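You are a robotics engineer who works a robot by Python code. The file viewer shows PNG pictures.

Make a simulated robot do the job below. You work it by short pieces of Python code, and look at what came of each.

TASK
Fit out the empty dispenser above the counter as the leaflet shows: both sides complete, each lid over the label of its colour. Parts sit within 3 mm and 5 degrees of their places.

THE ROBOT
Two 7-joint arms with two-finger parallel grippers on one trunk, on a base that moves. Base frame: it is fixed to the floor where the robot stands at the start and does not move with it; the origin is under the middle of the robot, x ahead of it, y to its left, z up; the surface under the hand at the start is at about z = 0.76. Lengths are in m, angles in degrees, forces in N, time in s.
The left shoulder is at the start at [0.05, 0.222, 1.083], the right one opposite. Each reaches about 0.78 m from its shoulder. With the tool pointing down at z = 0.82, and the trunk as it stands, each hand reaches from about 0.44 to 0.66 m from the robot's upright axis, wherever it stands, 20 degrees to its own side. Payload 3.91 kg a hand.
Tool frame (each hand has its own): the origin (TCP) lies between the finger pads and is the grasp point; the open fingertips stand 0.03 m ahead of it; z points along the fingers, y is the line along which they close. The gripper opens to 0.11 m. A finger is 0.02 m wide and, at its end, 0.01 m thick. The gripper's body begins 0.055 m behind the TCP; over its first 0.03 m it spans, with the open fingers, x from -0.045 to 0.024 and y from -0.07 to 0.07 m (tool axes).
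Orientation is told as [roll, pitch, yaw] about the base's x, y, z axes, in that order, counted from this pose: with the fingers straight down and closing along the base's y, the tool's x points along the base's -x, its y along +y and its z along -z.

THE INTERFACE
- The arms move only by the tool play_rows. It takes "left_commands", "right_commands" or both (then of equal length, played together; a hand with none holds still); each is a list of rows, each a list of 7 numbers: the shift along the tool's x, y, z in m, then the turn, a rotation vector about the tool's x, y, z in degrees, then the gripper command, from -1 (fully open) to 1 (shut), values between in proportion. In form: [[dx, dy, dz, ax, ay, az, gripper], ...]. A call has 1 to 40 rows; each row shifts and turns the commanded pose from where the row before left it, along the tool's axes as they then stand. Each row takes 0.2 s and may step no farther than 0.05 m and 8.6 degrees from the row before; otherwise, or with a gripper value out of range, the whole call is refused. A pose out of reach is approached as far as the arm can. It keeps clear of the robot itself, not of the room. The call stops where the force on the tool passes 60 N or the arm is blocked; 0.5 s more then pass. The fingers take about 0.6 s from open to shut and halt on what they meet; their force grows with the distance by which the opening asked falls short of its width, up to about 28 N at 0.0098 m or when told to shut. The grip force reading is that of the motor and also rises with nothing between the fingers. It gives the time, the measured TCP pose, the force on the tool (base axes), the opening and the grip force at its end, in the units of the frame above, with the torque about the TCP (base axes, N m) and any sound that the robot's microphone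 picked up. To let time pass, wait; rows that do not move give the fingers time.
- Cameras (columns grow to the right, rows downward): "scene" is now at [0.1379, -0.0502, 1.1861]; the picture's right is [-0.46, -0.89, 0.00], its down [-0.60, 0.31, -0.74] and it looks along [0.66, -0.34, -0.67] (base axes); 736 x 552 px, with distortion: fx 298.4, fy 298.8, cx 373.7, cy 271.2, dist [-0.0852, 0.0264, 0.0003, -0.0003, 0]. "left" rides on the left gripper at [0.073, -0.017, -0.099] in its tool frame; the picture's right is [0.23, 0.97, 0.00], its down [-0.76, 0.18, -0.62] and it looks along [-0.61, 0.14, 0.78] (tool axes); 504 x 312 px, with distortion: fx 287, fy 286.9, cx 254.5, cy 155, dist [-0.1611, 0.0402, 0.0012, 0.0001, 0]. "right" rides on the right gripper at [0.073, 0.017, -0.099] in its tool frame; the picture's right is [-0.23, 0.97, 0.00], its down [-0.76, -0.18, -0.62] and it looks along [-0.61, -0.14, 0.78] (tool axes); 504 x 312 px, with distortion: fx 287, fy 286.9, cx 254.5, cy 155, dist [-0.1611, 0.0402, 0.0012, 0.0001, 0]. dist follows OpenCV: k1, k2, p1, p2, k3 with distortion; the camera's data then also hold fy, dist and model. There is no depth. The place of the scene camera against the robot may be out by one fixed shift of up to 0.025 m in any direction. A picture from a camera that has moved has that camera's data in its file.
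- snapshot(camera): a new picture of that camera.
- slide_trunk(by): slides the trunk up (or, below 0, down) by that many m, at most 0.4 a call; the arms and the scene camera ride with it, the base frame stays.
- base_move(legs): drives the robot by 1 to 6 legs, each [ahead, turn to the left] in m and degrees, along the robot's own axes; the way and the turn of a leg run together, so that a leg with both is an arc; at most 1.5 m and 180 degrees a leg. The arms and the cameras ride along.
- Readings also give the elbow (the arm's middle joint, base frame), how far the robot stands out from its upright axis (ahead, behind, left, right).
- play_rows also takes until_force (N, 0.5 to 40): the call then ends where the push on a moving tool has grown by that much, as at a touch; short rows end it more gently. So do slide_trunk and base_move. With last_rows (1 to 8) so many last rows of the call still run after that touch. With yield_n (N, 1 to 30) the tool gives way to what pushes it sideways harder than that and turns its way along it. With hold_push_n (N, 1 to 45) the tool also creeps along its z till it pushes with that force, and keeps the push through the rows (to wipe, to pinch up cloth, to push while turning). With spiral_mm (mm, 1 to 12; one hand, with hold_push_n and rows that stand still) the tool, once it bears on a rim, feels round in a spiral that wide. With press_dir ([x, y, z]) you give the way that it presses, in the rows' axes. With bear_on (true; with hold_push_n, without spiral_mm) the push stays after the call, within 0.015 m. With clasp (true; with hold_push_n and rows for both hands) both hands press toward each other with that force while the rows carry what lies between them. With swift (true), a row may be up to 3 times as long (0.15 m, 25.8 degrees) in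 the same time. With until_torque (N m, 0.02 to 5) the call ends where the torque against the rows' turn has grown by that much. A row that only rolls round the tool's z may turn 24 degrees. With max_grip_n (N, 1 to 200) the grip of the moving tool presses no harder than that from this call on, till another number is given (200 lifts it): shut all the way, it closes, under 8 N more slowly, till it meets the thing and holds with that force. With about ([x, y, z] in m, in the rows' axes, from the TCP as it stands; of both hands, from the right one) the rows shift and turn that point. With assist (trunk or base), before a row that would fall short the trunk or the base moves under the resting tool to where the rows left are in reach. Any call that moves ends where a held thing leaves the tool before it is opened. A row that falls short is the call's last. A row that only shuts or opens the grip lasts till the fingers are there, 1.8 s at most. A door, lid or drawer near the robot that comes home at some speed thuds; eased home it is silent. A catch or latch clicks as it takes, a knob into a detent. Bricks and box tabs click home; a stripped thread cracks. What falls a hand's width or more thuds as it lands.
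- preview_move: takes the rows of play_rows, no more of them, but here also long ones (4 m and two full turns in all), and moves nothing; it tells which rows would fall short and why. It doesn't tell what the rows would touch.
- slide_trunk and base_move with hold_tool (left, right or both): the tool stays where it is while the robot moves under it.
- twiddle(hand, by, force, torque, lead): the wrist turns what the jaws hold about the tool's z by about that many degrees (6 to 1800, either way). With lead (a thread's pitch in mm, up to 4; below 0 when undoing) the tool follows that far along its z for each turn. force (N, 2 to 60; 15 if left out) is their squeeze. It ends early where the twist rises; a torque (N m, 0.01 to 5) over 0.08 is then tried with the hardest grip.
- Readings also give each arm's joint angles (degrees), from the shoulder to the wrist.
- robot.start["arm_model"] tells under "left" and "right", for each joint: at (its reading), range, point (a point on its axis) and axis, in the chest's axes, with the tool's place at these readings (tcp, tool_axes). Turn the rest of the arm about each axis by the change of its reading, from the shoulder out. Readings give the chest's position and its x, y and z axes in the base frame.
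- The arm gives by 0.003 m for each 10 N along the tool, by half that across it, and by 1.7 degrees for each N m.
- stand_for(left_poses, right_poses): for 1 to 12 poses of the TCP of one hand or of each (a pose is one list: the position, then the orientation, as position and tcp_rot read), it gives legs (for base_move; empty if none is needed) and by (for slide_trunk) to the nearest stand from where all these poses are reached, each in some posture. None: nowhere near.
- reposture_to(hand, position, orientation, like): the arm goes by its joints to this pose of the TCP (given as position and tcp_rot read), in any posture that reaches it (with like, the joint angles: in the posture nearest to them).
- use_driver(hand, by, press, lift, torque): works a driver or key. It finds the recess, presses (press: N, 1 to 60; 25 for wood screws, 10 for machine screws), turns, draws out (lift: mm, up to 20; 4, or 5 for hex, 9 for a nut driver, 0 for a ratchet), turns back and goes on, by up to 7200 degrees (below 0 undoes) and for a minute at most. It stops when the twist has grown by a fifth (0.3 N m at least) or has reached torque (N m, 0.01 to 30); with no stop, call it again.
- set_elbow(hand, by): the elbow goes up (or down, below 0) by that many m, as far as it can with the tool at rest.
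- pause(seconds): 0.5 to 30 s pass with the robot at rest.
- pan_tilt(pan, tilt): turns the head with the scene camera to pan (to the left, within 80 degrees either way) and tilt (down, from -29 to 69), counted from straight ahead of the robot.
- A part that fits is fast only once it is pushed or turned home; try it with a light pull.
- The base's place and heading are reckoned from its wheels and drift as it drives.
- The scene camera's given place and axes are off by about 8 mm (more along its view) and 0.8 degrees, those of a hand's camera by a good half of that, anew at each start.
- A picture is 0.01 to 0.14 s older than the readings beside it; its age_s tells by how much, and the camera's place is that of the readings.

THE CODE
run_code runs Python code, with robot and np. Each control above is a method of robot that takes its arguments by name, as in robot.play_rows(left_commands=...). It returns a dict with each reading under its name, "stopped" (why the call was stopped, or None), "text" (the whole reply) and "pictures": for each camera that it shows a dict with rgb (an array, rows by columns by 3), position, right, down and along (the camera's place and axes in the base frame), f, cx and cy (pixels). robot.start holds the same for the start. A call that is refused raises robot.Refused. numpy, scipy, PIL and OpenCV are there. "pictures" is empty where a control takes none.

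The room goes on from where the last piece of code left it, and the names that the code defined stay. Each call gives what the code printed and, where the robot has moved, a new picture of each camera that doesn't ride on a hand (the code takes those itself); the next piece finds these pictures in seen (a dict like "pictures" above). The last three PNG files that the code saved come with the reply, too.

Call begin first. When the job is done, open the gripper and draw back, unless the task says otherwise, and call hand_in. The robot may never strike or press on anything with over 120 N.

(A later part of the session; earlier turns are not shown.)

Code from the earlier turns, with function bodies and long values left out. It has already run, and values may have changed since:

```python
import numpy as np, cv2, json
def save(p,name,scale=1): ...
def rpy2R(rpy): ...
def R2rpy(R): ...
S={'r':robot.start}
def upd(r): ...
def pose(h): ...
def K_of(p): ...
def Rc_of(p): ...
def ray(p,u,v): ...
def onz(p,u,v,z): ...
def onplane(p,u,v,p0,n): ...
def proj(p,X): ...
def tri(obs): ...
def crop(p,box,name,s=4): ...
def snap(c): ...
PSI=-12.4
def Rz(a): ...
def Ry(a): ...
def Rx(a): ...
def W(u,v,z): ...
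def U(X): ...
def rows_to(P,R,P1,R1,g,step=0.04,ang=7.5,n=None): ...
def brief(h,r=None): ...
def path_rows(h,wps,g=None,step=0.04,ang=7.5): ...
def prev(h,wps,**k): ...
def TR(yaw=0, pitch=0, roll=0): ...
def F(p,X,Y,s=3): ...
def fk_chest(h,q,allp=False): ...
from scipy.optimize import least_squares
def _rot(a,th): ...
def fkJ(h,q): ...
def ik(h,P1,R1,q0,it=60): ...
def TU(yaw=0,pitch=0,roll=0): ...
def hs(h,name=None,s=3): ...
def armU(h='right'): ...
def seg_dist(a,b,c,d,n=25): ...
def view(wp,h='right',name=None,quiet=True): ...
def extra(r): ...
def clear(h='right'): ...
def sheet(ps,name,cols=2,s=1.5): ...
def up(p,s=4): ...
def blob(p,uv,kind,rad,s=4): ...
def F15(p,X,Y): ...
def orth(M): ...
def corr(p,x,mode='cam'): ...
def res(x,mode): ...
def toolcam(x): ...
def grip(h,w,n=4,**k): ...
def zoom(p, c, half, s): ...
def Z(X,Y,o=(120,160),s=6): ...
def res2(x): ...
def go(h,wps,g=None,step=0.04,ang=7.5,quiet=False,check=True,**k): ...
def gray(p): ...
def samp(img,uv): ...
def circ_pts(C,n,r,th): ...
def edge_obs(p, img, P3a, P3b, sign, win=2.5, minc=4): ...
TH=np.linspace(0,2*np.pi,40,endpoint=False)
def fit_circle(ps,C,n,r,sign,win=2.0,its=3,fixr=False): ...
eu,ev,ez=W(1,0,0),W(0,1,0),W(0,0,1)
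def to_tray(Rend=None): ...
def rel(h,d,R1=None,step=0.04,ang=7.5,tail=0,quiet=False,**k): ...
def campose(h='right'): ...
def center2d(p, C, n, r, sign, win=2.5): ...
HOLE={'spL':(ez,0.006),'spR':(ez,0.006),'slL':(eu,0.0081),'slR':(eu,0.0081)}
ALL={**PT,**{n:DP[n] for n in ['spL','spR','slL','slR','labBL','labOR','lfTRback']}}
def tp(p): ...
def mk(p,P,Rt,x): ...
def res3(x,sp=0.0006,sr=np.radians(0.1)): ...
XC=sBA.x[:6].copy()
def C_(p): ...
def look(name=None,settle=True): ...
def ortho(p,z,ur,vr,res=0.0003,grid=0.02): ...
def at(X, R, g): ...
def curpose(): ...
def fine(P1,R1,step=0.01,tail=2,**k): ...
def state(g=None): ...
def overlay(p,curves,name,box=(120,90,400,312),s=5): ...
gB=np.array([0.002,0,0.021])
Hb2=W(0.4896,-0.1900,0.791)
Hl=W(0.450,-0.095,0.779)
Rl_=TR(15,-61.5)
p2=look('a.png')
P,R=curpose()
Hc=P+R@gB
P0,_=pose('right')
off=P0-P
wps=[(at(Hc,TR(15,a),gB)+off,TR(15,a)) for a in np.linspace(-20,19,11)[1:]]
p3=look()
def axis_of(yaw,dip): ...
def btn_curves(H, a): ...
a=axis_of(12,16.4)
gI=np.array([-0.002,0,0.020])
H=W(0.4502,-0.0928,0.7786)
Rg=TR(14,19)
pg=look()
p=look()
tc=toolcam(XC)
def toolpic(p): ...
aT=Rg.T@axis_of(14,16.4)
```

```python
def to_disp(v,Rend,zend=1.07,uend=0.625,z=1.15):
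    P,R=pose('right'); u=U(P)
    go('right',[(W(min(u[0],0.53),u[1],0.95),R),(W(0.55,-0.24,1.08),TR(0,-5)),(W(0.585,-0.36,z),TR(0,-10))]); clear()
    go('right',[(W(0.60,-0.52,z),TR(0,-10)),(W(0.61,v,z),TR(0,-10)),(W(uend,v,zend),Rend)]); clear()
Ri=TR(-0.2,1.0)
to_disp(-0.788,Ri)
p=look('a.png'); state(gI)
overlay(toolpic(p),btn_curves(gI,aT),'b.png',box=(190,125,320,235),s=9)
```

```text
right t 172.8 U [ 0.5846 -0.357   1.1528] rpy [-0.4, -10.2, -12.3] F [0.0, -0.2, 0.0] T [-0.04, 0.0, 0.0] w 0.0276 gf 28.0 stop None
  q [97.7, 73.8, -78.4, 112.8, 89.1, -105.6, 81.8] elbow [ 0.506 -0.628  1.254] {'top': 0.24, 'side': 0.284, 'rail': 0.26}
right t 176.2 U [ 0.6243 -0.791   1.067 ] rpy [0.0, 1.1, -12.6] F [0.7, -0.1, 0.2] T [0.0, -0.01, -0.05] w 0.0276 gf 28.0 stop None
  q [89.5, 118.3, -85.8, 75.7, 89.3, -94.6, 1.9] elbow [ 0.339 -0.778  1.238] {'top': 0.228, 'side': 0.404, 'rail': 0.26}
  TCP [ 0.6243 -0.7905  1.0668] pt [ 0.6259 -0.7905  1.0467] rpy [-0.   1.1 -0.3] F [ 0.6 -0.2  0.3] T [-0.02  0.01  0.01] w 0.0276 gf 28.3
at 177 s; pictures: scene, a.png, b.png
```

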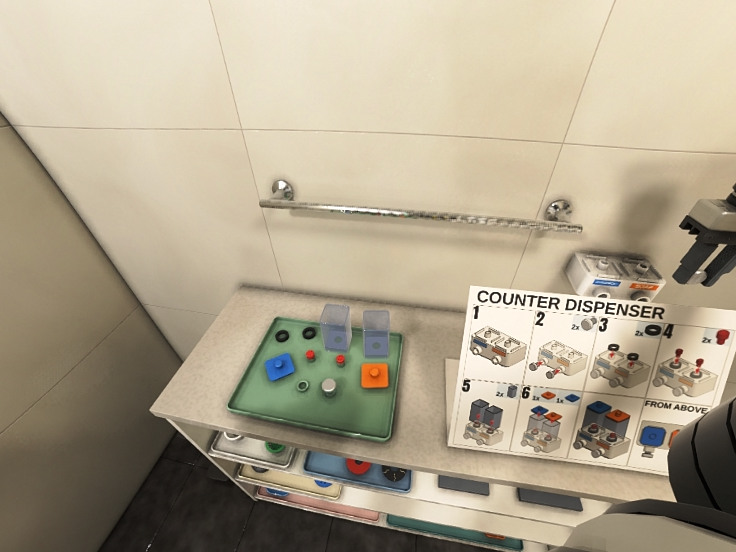

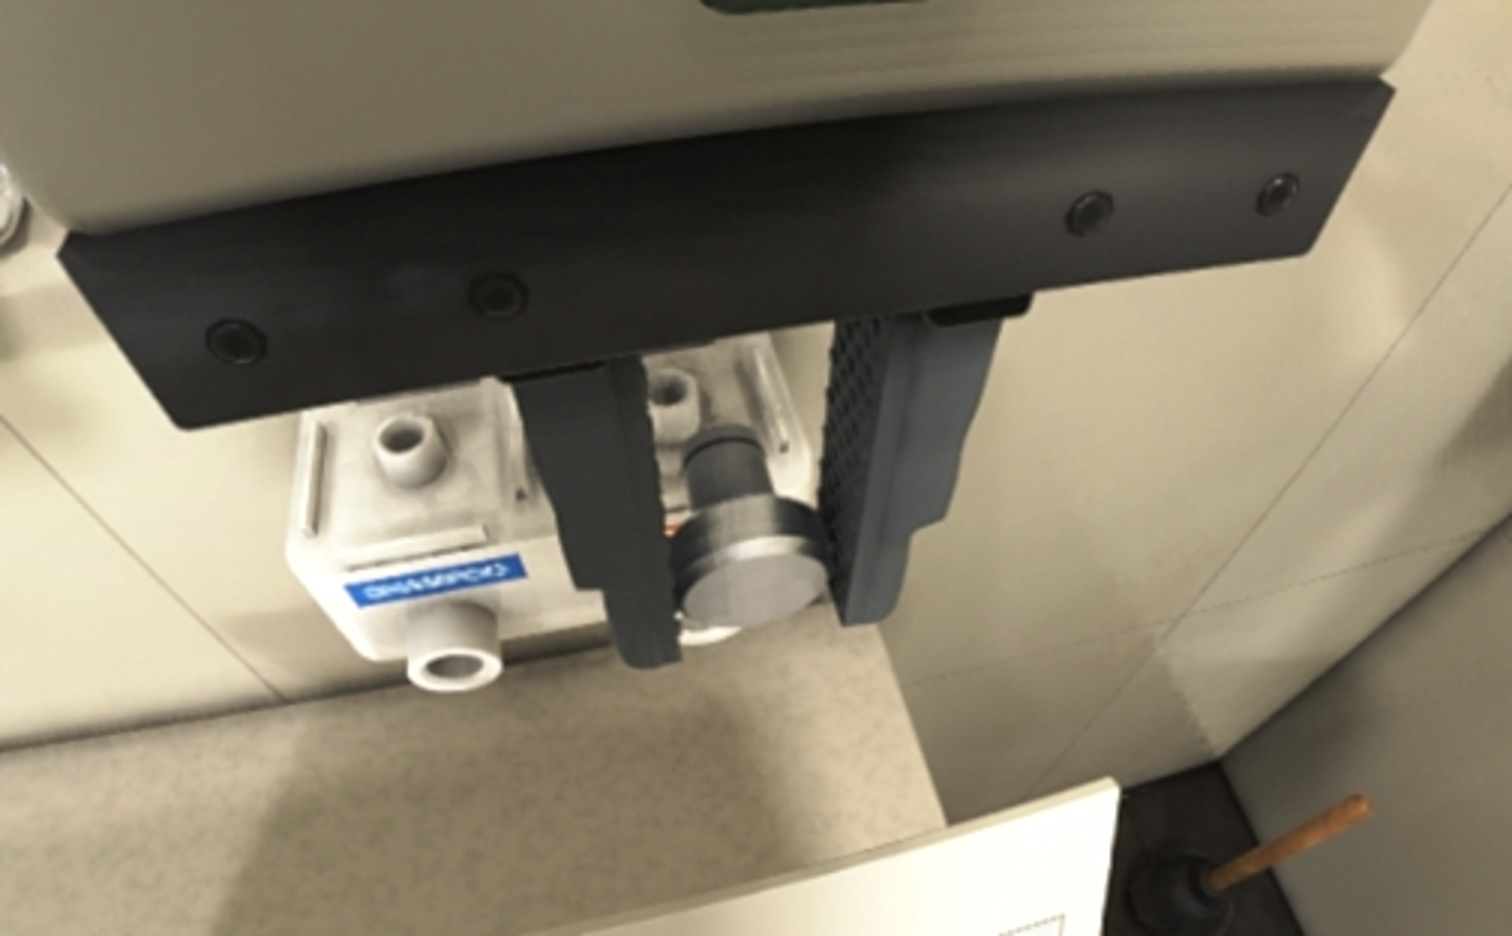

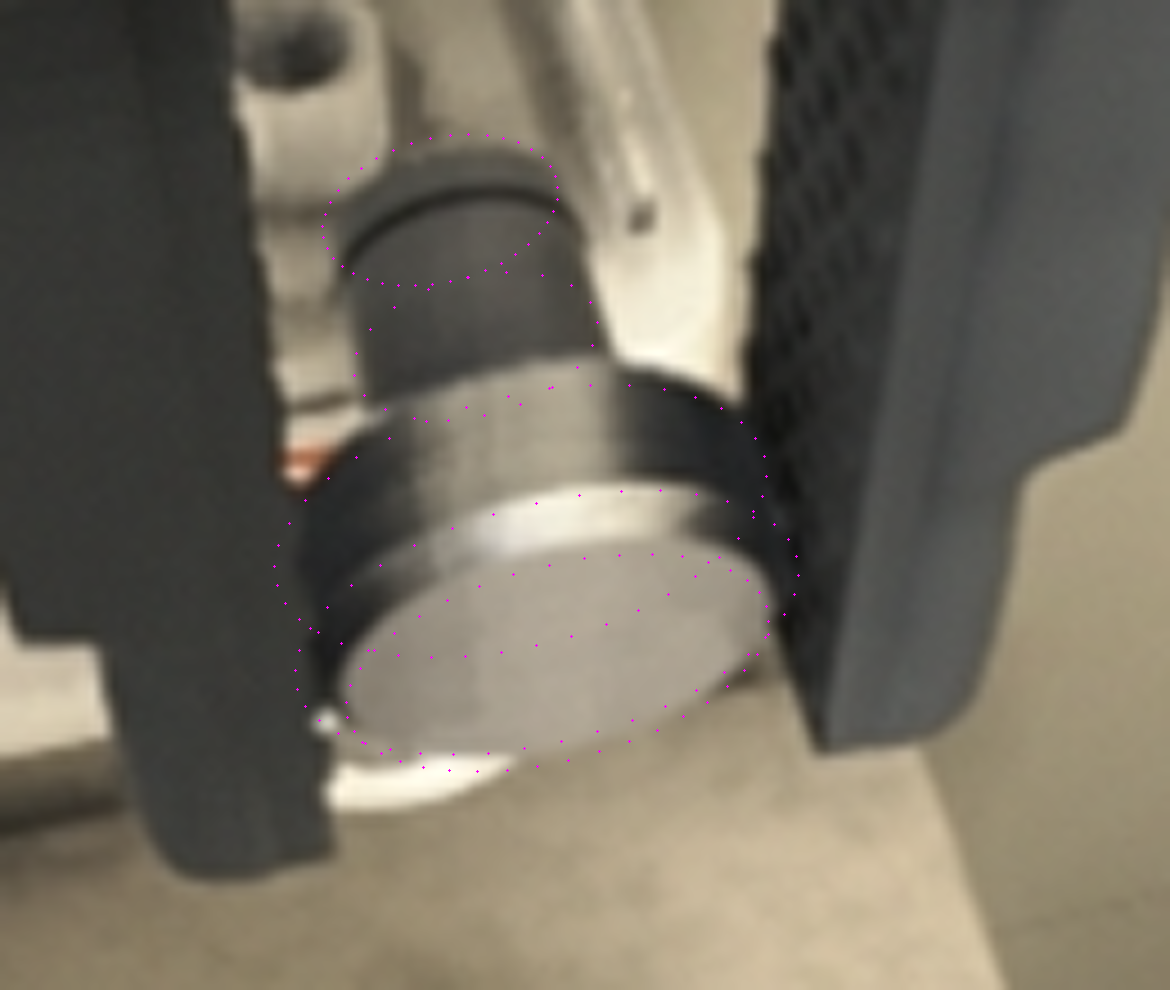

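```python
def aT_of(dip,yaw): return np.array([-np.cos(np.radians(dip))*np.cos(np.radians(yaw)),np.sin(np.radians(yaw)),np.sin(np.radians(dip))])
def circ2(C,a,r,th):
    e1=np.array([0,0,-1.])-a*(-a[2]); e1/=np.linalg.norm(e1); e2=np.cross(a,e1)
    return C+r*(np.cos(th)[:,None]*e1+np.sin(th)[:,None]*e2)
def fit_face(q,x,Hz=0.020):
    for it in range(4):
        f=lambda x,k=1:circ2(np.array([x[0],x[1],Hz])-aT_of(x[2],x[3])*0.006,aT_of(x[2],x[3]),x[4]*k,TH)
        e,nr,ok=edge_obs(q,gray(q),f(x),f(x,1.05),0,2.0,minc=8)
        s=least_squares(lambda x:np.r_[((proj(q,f(x))-e)*nr).sum(1)[ok],x[3]*0.3],x,loss='soft_l1',f_scale=0.2,x_scale=[.001,.001,1,1,.001]); x=s.x
    return x,np.median(np.abs(s.fun)),ok.sum()
q=toolpic(p); print(fit_face(q,np.array([-0.0025,0,-1,0,0.013])))
q=toolpic(pg); print(fit_face(q,np.array([-0.0025,0,-1,0,0.013])))
def locate(p,keys,quiet=False):
    # refine the tool position from known holes of the dispenser
    rows=[];b=[]
    for n in keys:
        nn,r=HOLE[n]; C,e=center2d(p,ALL[n],nn,r,+1,win=3.5); o,d=ray(p,*proj(p,C)[0]); M=np.eye(3)-np.outer(d,d)
        if not quiet: print('   ',n,np.round(U(C-ALL[n])*1000,2),round(e,2))
        rows.append(M/0.00015); b.append(M@(ALL[n]-o)/0.00015)
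    rows.append(np.eye(3)/0.00045); b.append(np.zeros(3))
    dP=np.linalg.lstsq(np.vstack(rows),np.concatenate(b),rcond=None)[0]
    q=dict(p); q['position']=p['position']+dP; q['TP']=p['TP']+dP
    if not quiet: print('   dP',np.round(U(dP)*1000,2))
    return q
Hs=ALL['slR']-eu*0.036
go('right',[(at(Hs+ez*0.05,Ri,gI),Ri)],step=0.015); 
fine(at(Hs+ez*0.015,Ri,gI),Ri,step=0.005,tail=0,until_force=4); state(gI); clear()
p=look('a.png')
```

```text
(array([-0.003 , -0.0002, -2.7791, -0.2971,  0.0129]), np.float64(0.10875090467137116), np.int64(36))
(array([-0.003 , -0.    , -4.1205, -0.5422,  0.0131]), np.float64(0.15801048527039097), np.int64(30))
right t 177.9 U [ 0.6339 -0.7857  1.0152] rpy [0.0, 1.0, -12.6] F [-0.9, -0.1, -1.3] T [-0.01, 0.03, -0.03] w 0.0276 gf 27.8 stop None
  TCP [ 0.6313 -0.7897  0.9807] pt [ 0.6329 -0.7897  0.9607] rpy [-0.   1.  -0.3] F [-0.3 -0.6 -0.4] T [ 0.    0.   -0.02] w 0.0276 gf 27.5
  q [94.2, 115.9, -104.5, 72.5, 91.5, -80.3, 1.2] elbow [ 0.351 -0.773  1.223] {'top': 0.153, 'side': 0.393, 'rail': 0.204}
at 180 s; pictures: scene, a.png
```

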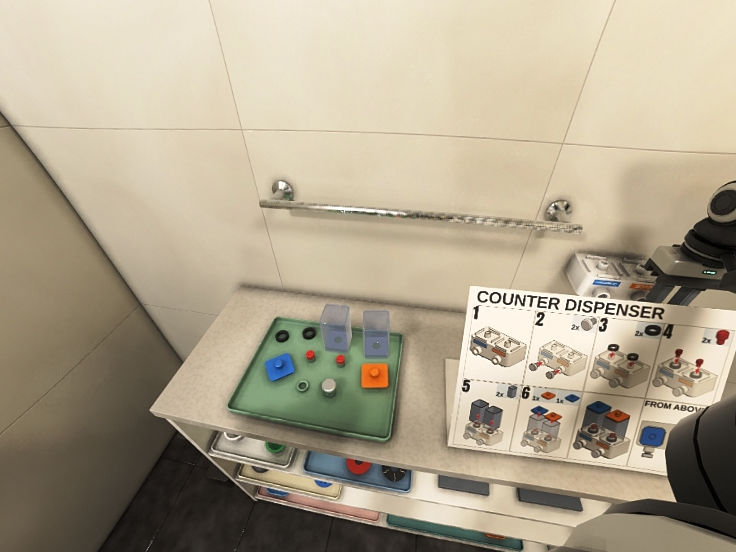

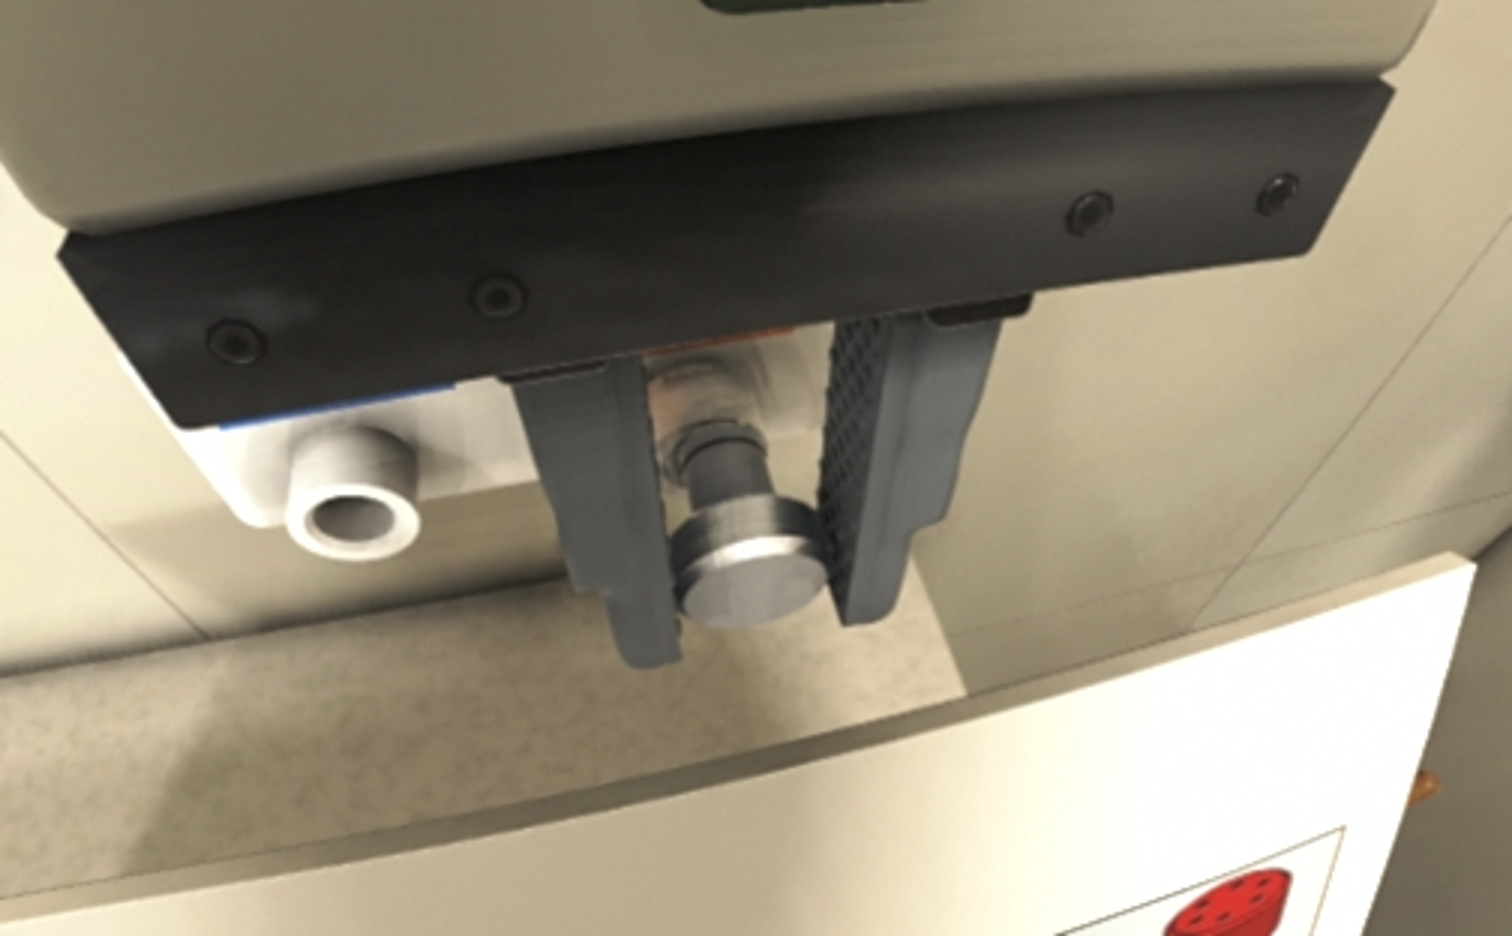

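```python
aT=aT_of(-2.8,-0.4); gH=np.array([-0.003,-0.0001,0.020]); gT=gH+aT*0.028
Ri=TR(0.2,2.8)
print(U(Ri@aT))
tgt=ALL['slR']-eu*0.005
fine(at(tgt,Ri,gT),Ri,step=0.004,tail=0,until_force=4); state(gT)
p=locate(look(),['slL']); print('tip err mm',U(p['TP']+p['TR']@gT-tgt)*1000)
def slv(n): return [circ_pts(ALL[n],eu,0.0081,TH),circ_pts(ALL[n],eu,0.0136,TH)]
overlay(p,slv('slL')+slv('slR')+btn_curves(p['TP']+p['TR']@gH,p['TR']@aT)[-1:],'a.png',box=(70,105,300,230),s=6)
```

```text
[ 1.     -0.0035  0.    ]
  TCP [ 0.6351 -0.7874  0.9642] pt [ 0.6651 -0.7876  0.944 ] rpy [0.1 2.9 0.2] F [-0.3  0.  -0.2] T [-0.04  0.02  0.02] w 0.0276 gf 28.2
    slL [ 0.61 -0.62  0.53] 0.15
   dP [-0.67  0.49 -0.33]
tip err mm [-1.217   0.5133 -0.7342]
at 182 s; pictures: scene, a.png
```

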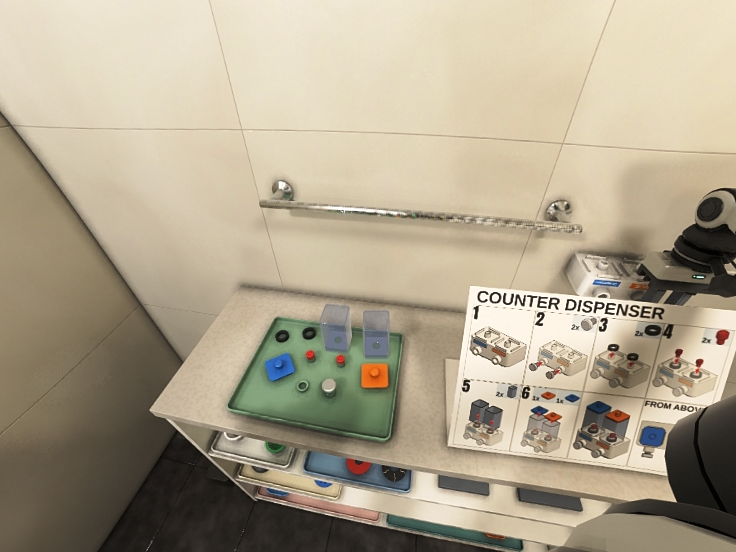

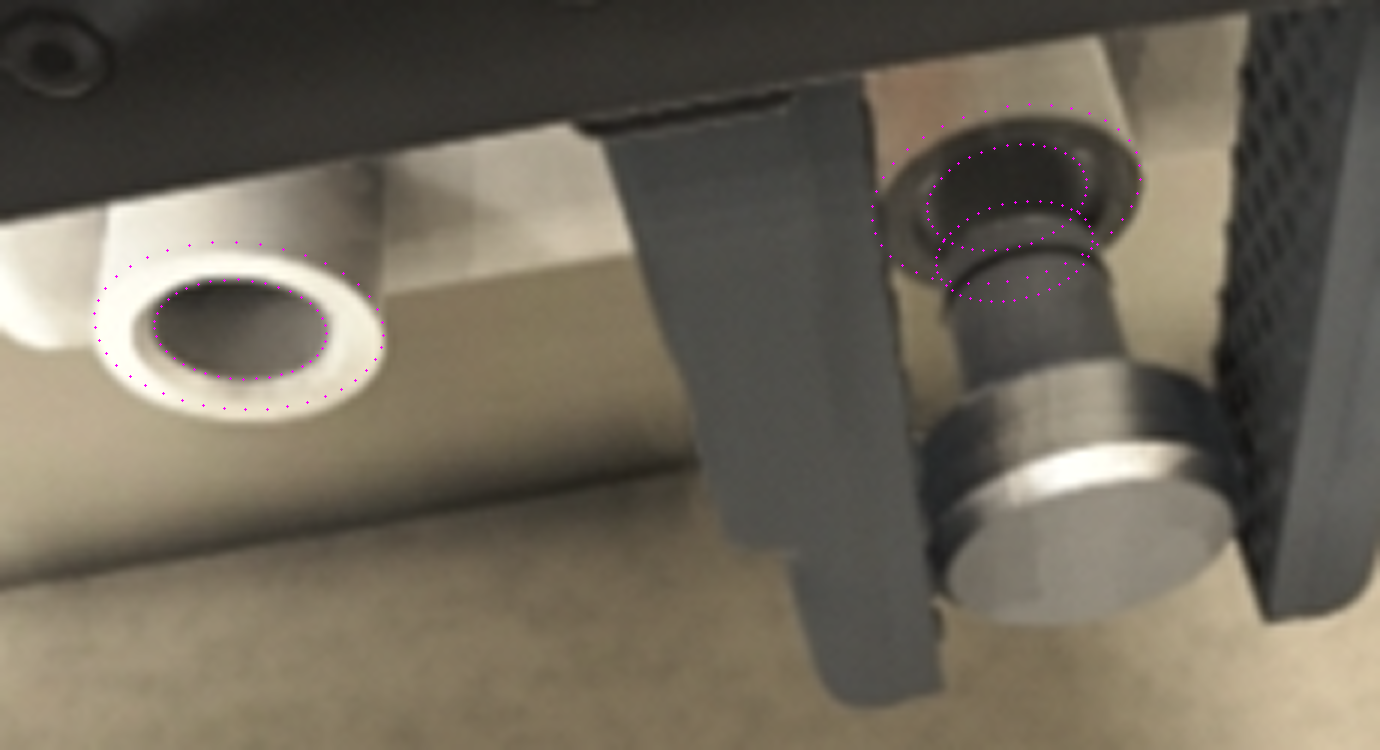

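```python
r=rel('right',W(0.002,-0.0003,0.0006),tail=2,quiet=True); state(gT)
r=rel('right',W(0.010,0,0),step=0.001,until_force=5,quiet=True); upd(robot.pause(seconds=0.5)); state(gT)
p=locate(look(),['slL']); print('tip rel mouth mm',U(p['TP']+p['TR']@gT-ALL['slR'])*1000)
overlay(p,slv('slL')+slv('slR'),'a.png',box=(70,105,300,230),s=6)
```

```text
TCP [ 0.6363 -0.7867  0.9655] pt [ 0.6663 -0.7868  0.9454] rpy [0.1 2.8 0.2] F [ 0.2 -0.3  0.5] T [-0.01 -0.    0.03] w 0.0276 gf 28.0
  TCP [ 0.6476 -0.7868  0.9641] pt [ 0.6776 -0.787   0.9439] rpy [0.1 2.8 0.2] F [-0.4 -0.1  0.4] T [-0.02  0.02 -0.01] w 0.0276 gf 28.3
    slL [1.26 0.06 0.87] 0.26
   dP [-1.11 -0.04 -0.82]
tip rel mouth mm [ 5.9643  0.7406 -1.6055]
at 186 s; pictures: scene, a.png
```

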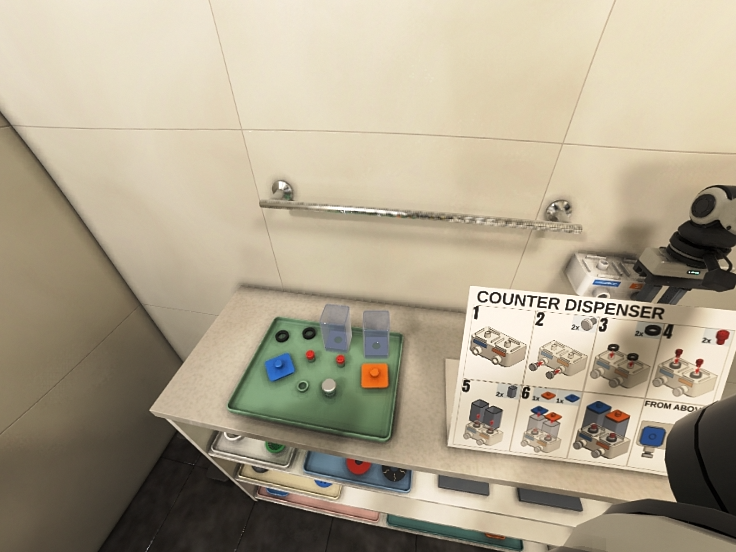

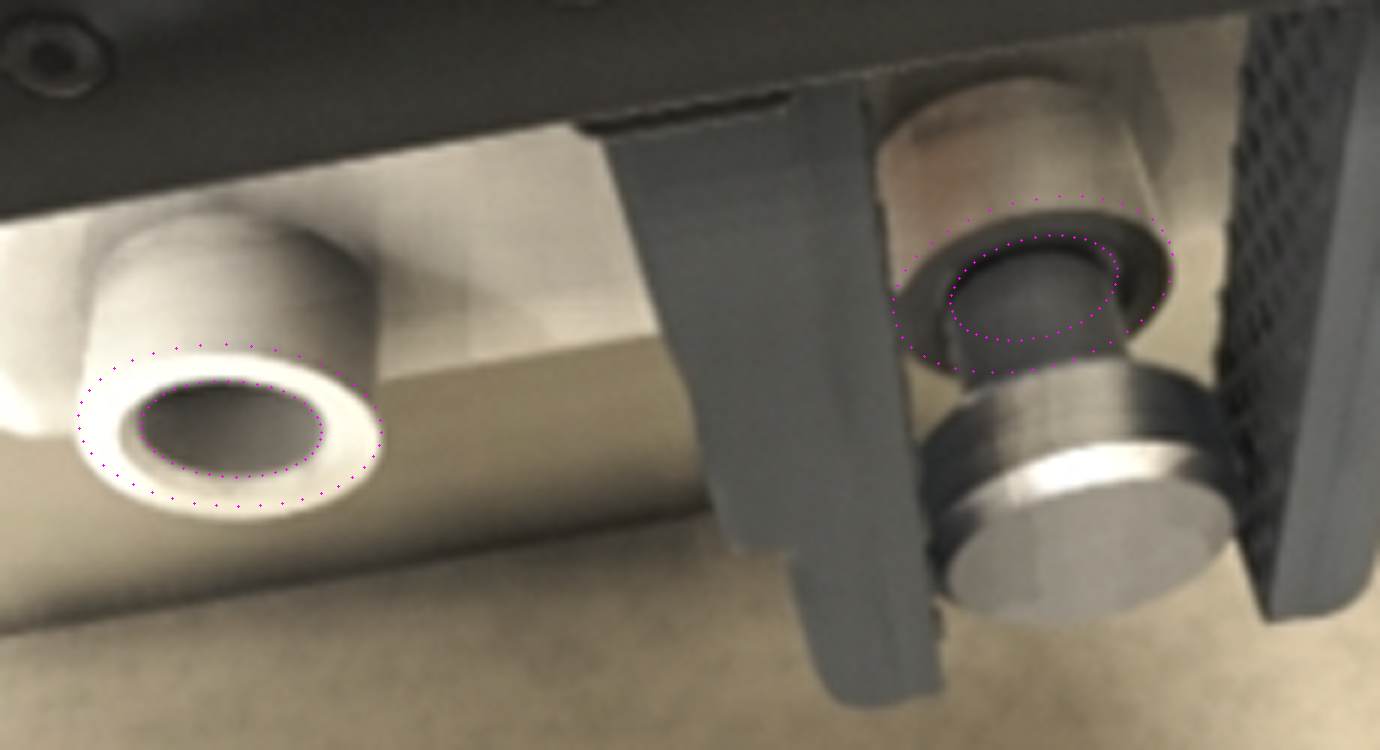

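```python
r=rel('right',W(0.016,0,0.0004),step=0.001,until_force=5,quiet=True); upd(robot.pause(seconds=0.5)); state(gT)
p=locate(look(),['slL']); print('tip rel mouth mm',U(p['TP']+p['TR']@gT-ALL['slR'])*1000)
overlay(p,slv('slL')+slv('slR'),'a.png',box=(70,105,300,230),s=6)
```

```text
['heard: snap', "stopped in row 15 (right hand): the force on the tool changed by as much as was asked; the commanded pose now lies on the row's line, as far along as the tool got"]
  TCP [ 0.6568 -0.788   0.964 ] pt [ 0.6868 -0.7882  0.9438] rpy [-0.   3.   0.2] F [-1.4 -2.  -2.6] T [-0.05  0.04 -0.02] w 0.0276 gf 27.8
    slL [ 1.29 -0.3   0.94] 0.26
   dP [-1.25  0.21 -0.71]
tip rel mouth mm [15.0746 -0.1839 -1.6434]
at 191 s; pictures: scene, a.png
```

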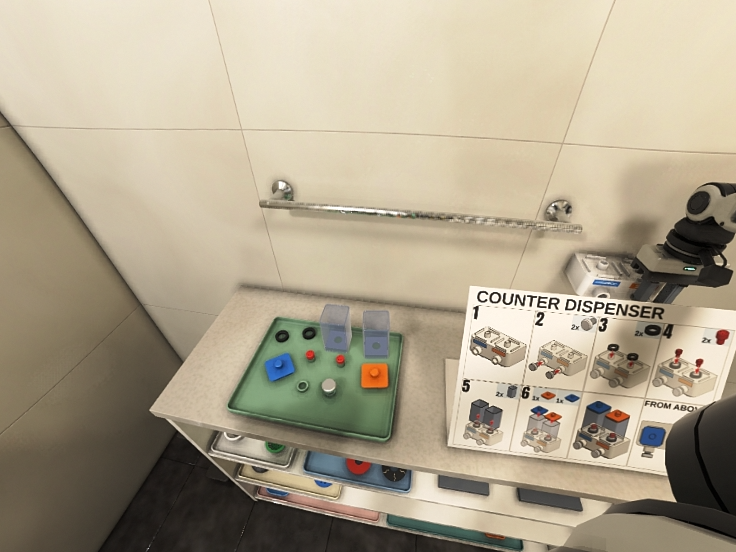

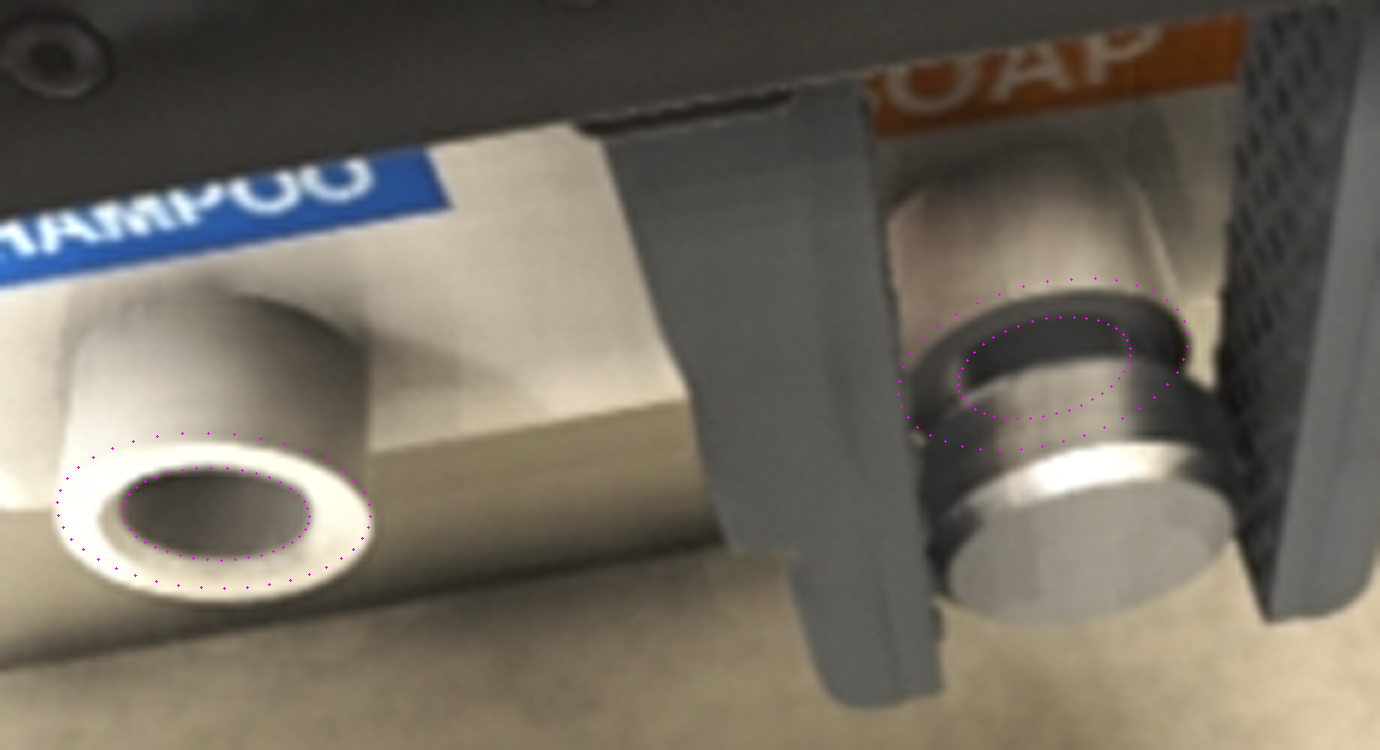

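```python
for d in [0.002,0.002,0.002,-0.006,-0.002,-0.001]:
    r=rel('right',W(d,0,0),tail=3,quiet=True); state(gT)
    Fu=U(r['right_wrist_force'])[0]
    if Fu>3.5: break
```

```text
TCP [ 0.6568 -0.788   0.964 ] pt [ 0.6867 -0.7882  0.9437] rpy [-0.1  3.1  0.3] F [-6.   0.3 -2.1] T [-0.02  0.01  0.06] w 0.0276 gf 28.0
  TCP [ 0.6573 -0.7884  0.9649] pt [ 0.6872 -0.7885  0.9445] rpy [-0.   3.3  0.3] F [-8.9  0.4 -1.6] T [-0.07  0.1   0.12] w 0.0276 gf 28.0
  TCP [ 0.6564 -0.7879  0.9643] pt [ 0.6861 -0.788   0.9437] rpy [0.  3.7 0.3] F [-14.    2.5  -2.3] T [0.04 0.17 0.06] w 0.0276 gf 28.2
  TCP [ 0.6563 -0.788   0.9636] pt [ 0.6863 -0.7881  0.9433] rpy [0.1 3.  0.2] F [ 0.1  1.  -2.9] T [-0.04  0.14 -0.02] w 0.0276 gf 27.7
  TCP [ 0.6563 -0.7875  0.9641] pt [ 0.6863 -0.7877  0.9439] rpy [-0.1  2.8  0.1] F [ 1.5 -2.5 -2.2] T [-0.06  0.05 -0.06] w 0.0276 gf 27.4
  TCP [ 0.6562 -0.7874  0.9641] pt [ 0.6863 -0.7878  0.944 ] rpy [-0.1  2.7  0. ] F [ 4.2 -2.5 -3.2] T [-0.07  0.01 -0.11] w 0.0276 gf 27.9
at 196 s; pictures: scene
```

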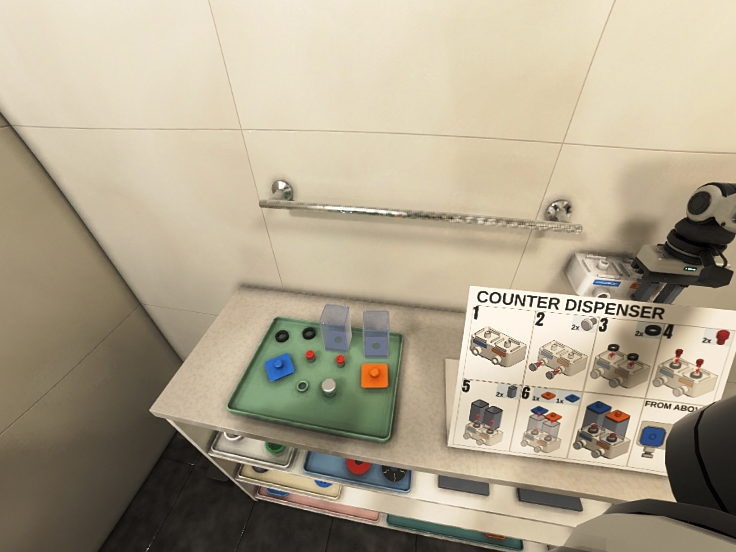

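```python
rel('right',W(0.0025,0,-0.0005),tail=2,quiet=True); state(gT)
grip('right',0.046,n=4); state(gT)
rel('right',W(-0.004,0,0.03),step=0.008,quiet=True)
go('right',[(W(0.635,-0.76,1.05),TR(0,0))],step=0.02)
p=look('a.png')
def to_tray():
    P,R=pose('right'); u=U(P)
    wps=[(W(0.61,u[1],max(1.14,u[2])),TR(0,-10)),(W(0.60,-0.50,max(1.15,u[2])),TR(0,-10)),(W(0.56,-0.28,1.12),TR(0,-10))]
    go('right',wps); clear()
    if armU()[3][2]<1.27: extra(upd(robot.set_elbow(hand='right',by=0.06))); clear()
to_tray()
Rp=TR(0,12)
go('right',[(W(0.50,-0.19,0.95),TR(0,0))]); clear()
```

```text
TCP [ 0.6562 -0.7874  0.9641] pt [ 0.6862 -0.7877  0.944 ] rpy [-0.1  2.8  0. ] F [-0.6 -1.3 -0.2] T [-0.07 -0.01 -0.09] w 0.0276 gf 28.5
  TCP [ 0.6566 -0.7874  0.965 ] pt [ 0.6867 -0.7877  0.9449] rpy [-0.   2.7  0. ] F [ 0.6 -0.1  0.4] T [ 0.07 -0.02 -0.01] w 0.0464 gf 0.0
right t 200.7 U [ 0.6347 -0.7592  1.049 ] rpy [0.1, 0.2, -12.3] F [0.1, -0.3, 0.9] T [-0.02, 0.01, 0.02] w 0.0464 gf 0.1 stop None
right t 204.8 U [ 0.5585 -0.2807  1.1197] rpy [-0.1, -10.4, -12.4] F [1.3, -0.3, 1.1] T [-0.04, 0.01, 0.0] w 0.0464 gf 0.1 stop None
  q [87.4, 60.0, -73.3, 110.6, 83.4, -104.8, 92.6] elbow [ 0.529 -0.559  1.235] {'top': 0.216, 'side': 0.242, 'rail': 0.231}
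  q [112.7, 60.5, -104.4, 110.8, 92.0, -91.8, 93.0] elbow [ 0.521 -0.569  1.295] {'top': 0.276, 'side': 0.281, 'rail': 0.282}
right t 207.6 U [ 0.5006 -0.1892  0.9485] rpy [-0.3, 0.2, -12.5] F [0.2, -1.0, -0.7] T [0.01, 0.01, 0.01] w 0.0464 gf 0.1 stop None
  q [90.7, 40.6, -109.7, 97.2, 88.3, -71.1, 101.2] elbow [ 0.534 -0.461  1.234] {'top': 0.193, 'side': 0.193, 'rail': 0.201}
at 208 s; pictures: scene, a.png
```

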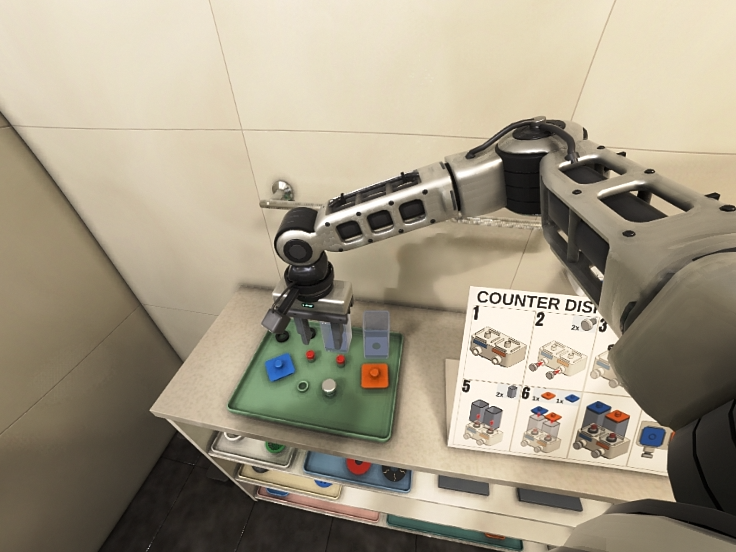

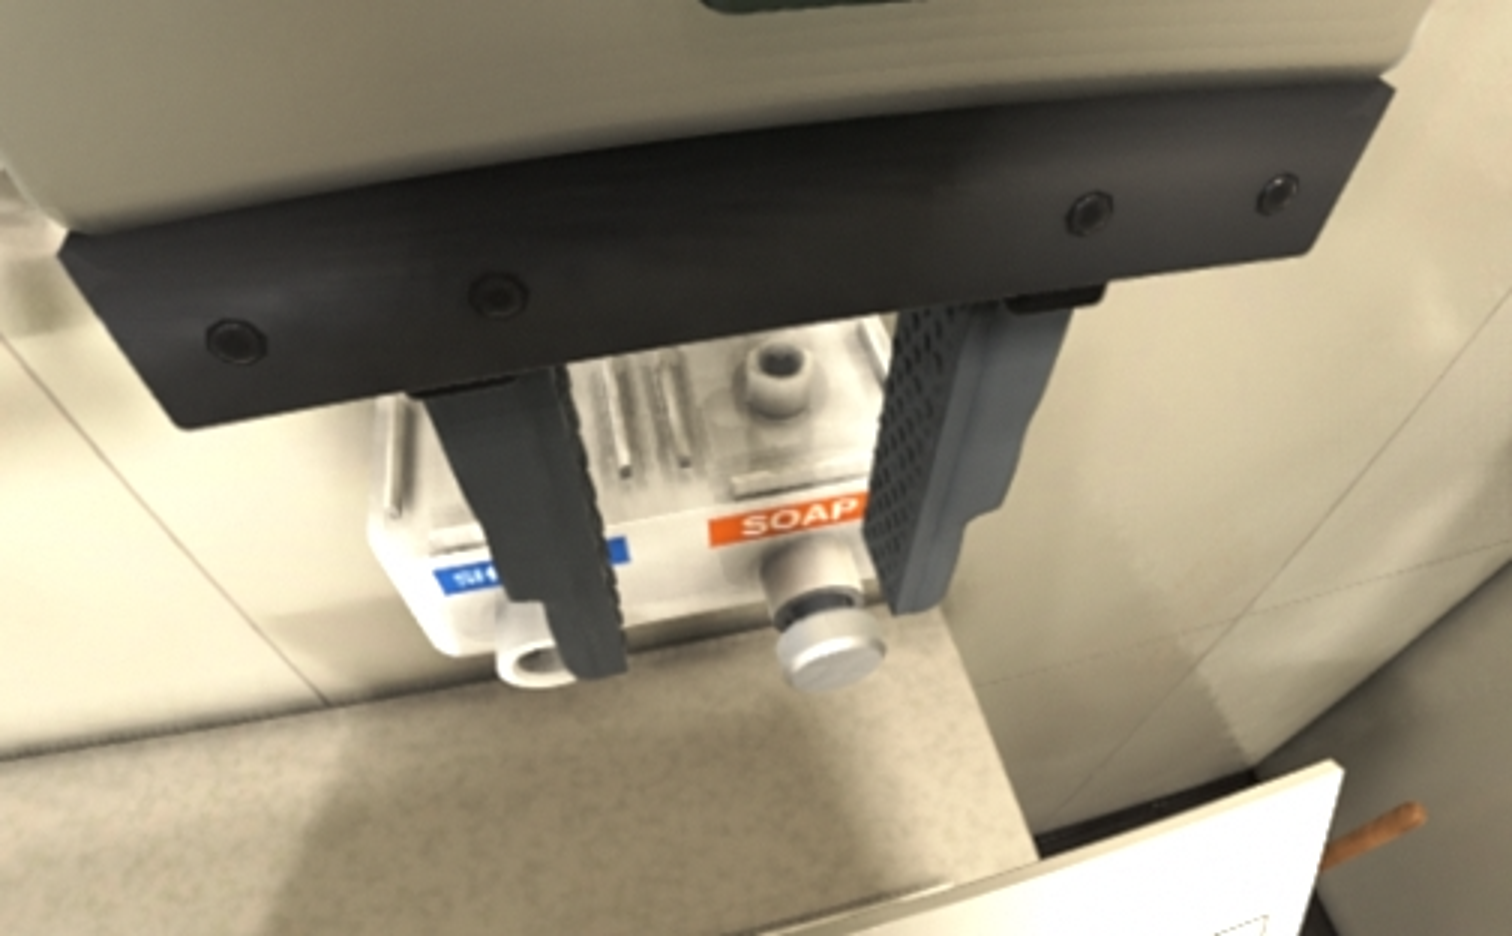

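```python
def keep_clear(th=0.15,by=0.04):
    if clear()<th:
        extra(upd(robot.set_elbow(hand='right',by=by))); clear()
go('right',[(at(Hb2+ez*0.05,Rp,gB),Rp)]); keep_clear(0.17)
fine(at(Hb2+ez*0.02,Rp,gB),Rp); state(gB); clear()
p=look()
overlay(p,btn_curves(Hb2,-ez)[:3],'a.png')
```

```text
right t 208.8 U [ 0.4944 -0.1912  0.8617] rpy [0.2, 12.0, -12.5] F [-1.0, 0.0, 1.0] T [0.01, -0.01, 0.01] w 0.0464 gf 0.1 stop None
  q [77.4, 37.5, -108.3, 82.5, 96.1, -63.0, 86.6] elbow [ 0.525 -0.447  1.18 ] {'top': 0.137, 'side': 0.137, 'rail': 0.158}
  q [88.3, 32.9, -126.2, 82.6, 108.8, -53.1, 84.1] elbow [ 0.527 -0.423  1.22 ] {'top': 0.165, 'side': 0.165, 'rail': 0.157}
  TCP [ 0.4978 -0.1899  0.8312] pt [ 0.4915 -0.1899  0.8111] rpy [ 0.1 11.9 -0. ] F [ 0.3 -0.5  0.2] T [-0.   -0.03 -0.03] w 0.0464 gf 0.0
  q [83.6, 31.1, -125.4, 77.5, 108.4, -51.6, 81.8] elbow [ 0.522 -0.416  1.199] {'top': 0.15, 'side': 0.15, 'rail': 0.157}
at 212 s; pictures: scene, a.png
```

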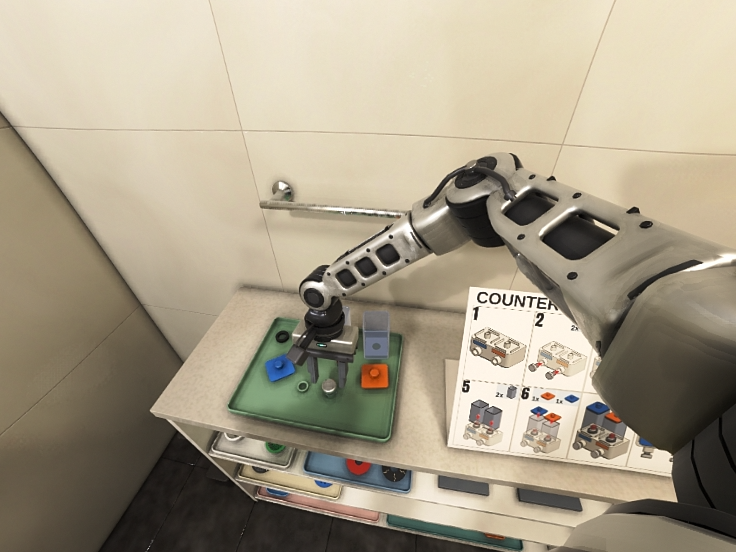

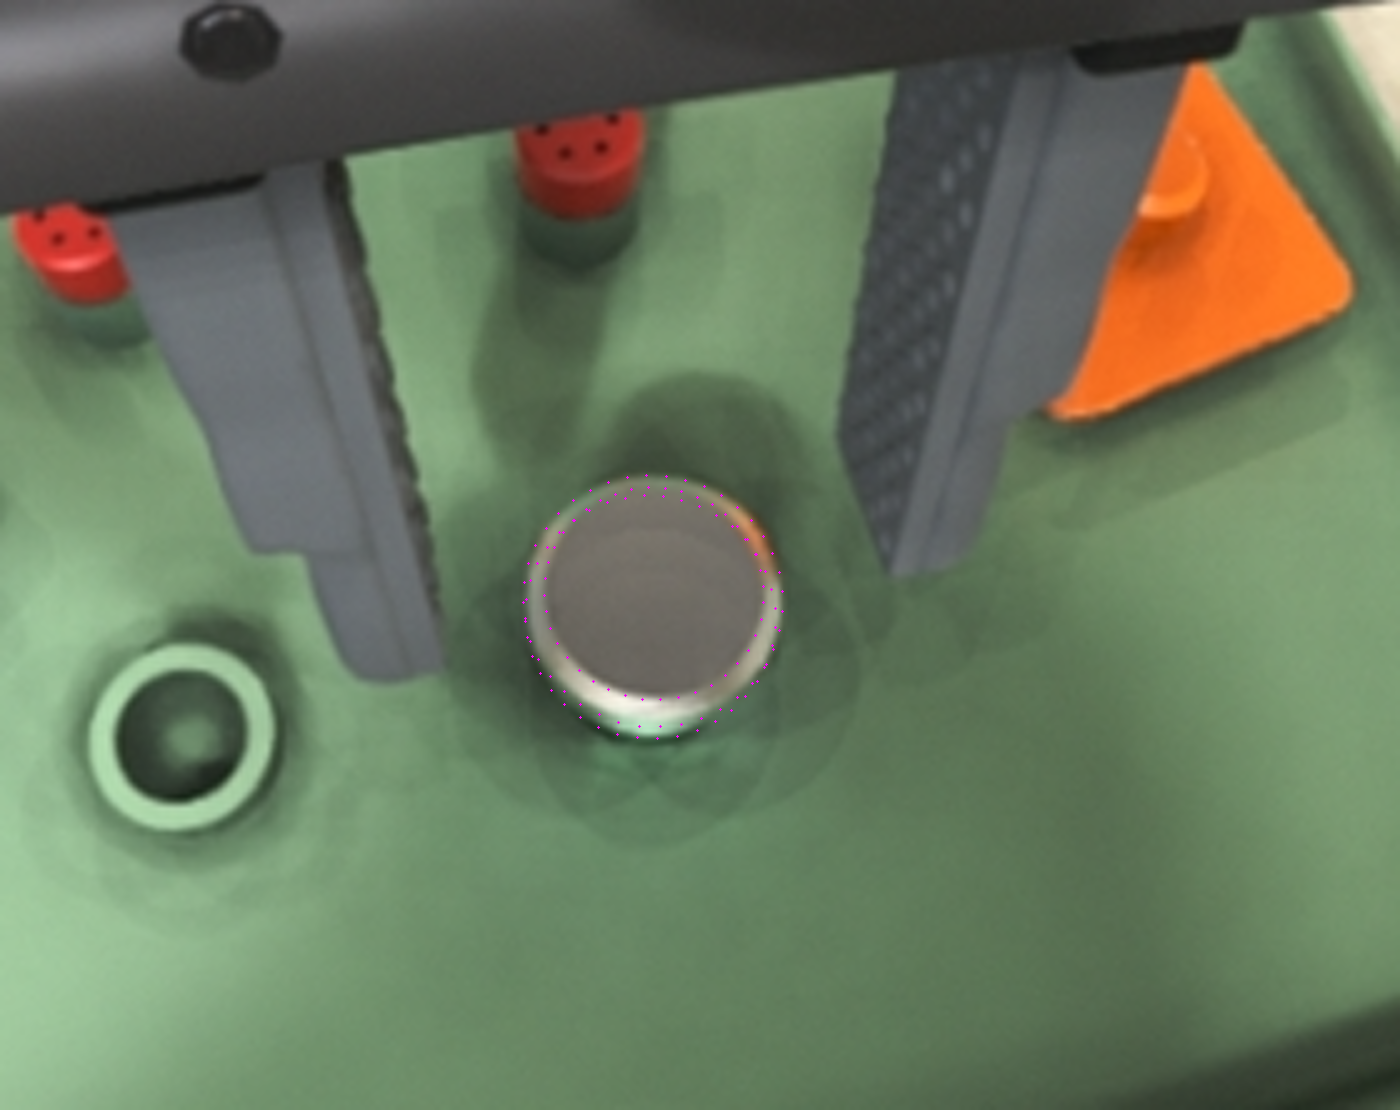

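```python
fine(at(Hb2,Rp,gB),Rp,step=0.005); state(gB)
grip('right',0.0,n=1,max_grip_n=20); upd(robot.pause(seconds=0.5)); state(gB)
rel('right',[0,0,0.012],step=0.003,quiet=True); rel('right',[0,0,0.025],step=0.01,quiet=True); state(gB)
assert 0.026<S['r']['right_grip_width']<0.030
go('right',[(at(W(0.46,-0.11,0.85),TR(8,-20),gB),TR(8,-20)),(at(Hl+ez*0.06,Rl_,gB),Rl_)],ang=6); clear(); state(gB)
p=look('a.png')
```

```text
TCP [ 0.4957 -0.1899  0.8118] pt [ 0.4894 -0.1898  0.7917] rpy [ 0.2 12.  -0.1] F [ 0.4 -0.4  0.1] T [0.01 0.04 0.02] w 0.0464 gf 0.1
  TCP [ 0.4955 -0.1899  0.8117] pt [ 0.4892 -0.1898  0.7916] rpy [ 0.2 12.  -0.1] F [ 0.4 -0.2  0.1] T [ 0.03 -0.    0.05] w 0.028 gf 18.0
  TCP [ 0.4965 -0.1891  0.8486] pt [ 0.4902 -0.1891  0.8285] rpy [-0.1 12.  -0.2] F [-0.1  0.1 -0.5] T [ 0.   -0.01 -0.04] w 0.028 gf 18.6
right t 220.2 U [ 0.4326 -0.0996  0.8511] rpy [0.1, -61.5, 2.7] F [-0.1, -0.7, -0.5] T [0.0, 0.0, -0.03] w 0.028 gf 18.1 stop None
  q [70.2, 2.1, -126.9, 84.4, 22.9, -96.5, 139.0] elbow [ 0.433 -0.301  1.122] {'top': 0.214, 'side': 0.214, 'rail': 0.262}
  TCP [ 0.4325 -0.0998  0.8517] pt [ 0.4494 -0.0952  0.8399] rpy [  0.3 -61.5  14.9] F [ 0.1 -0.7 -0.5] T [ 0.    0.   -0.03] w 0.028 gf 18.1
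at 221 s; pictures: scene, a.png
```

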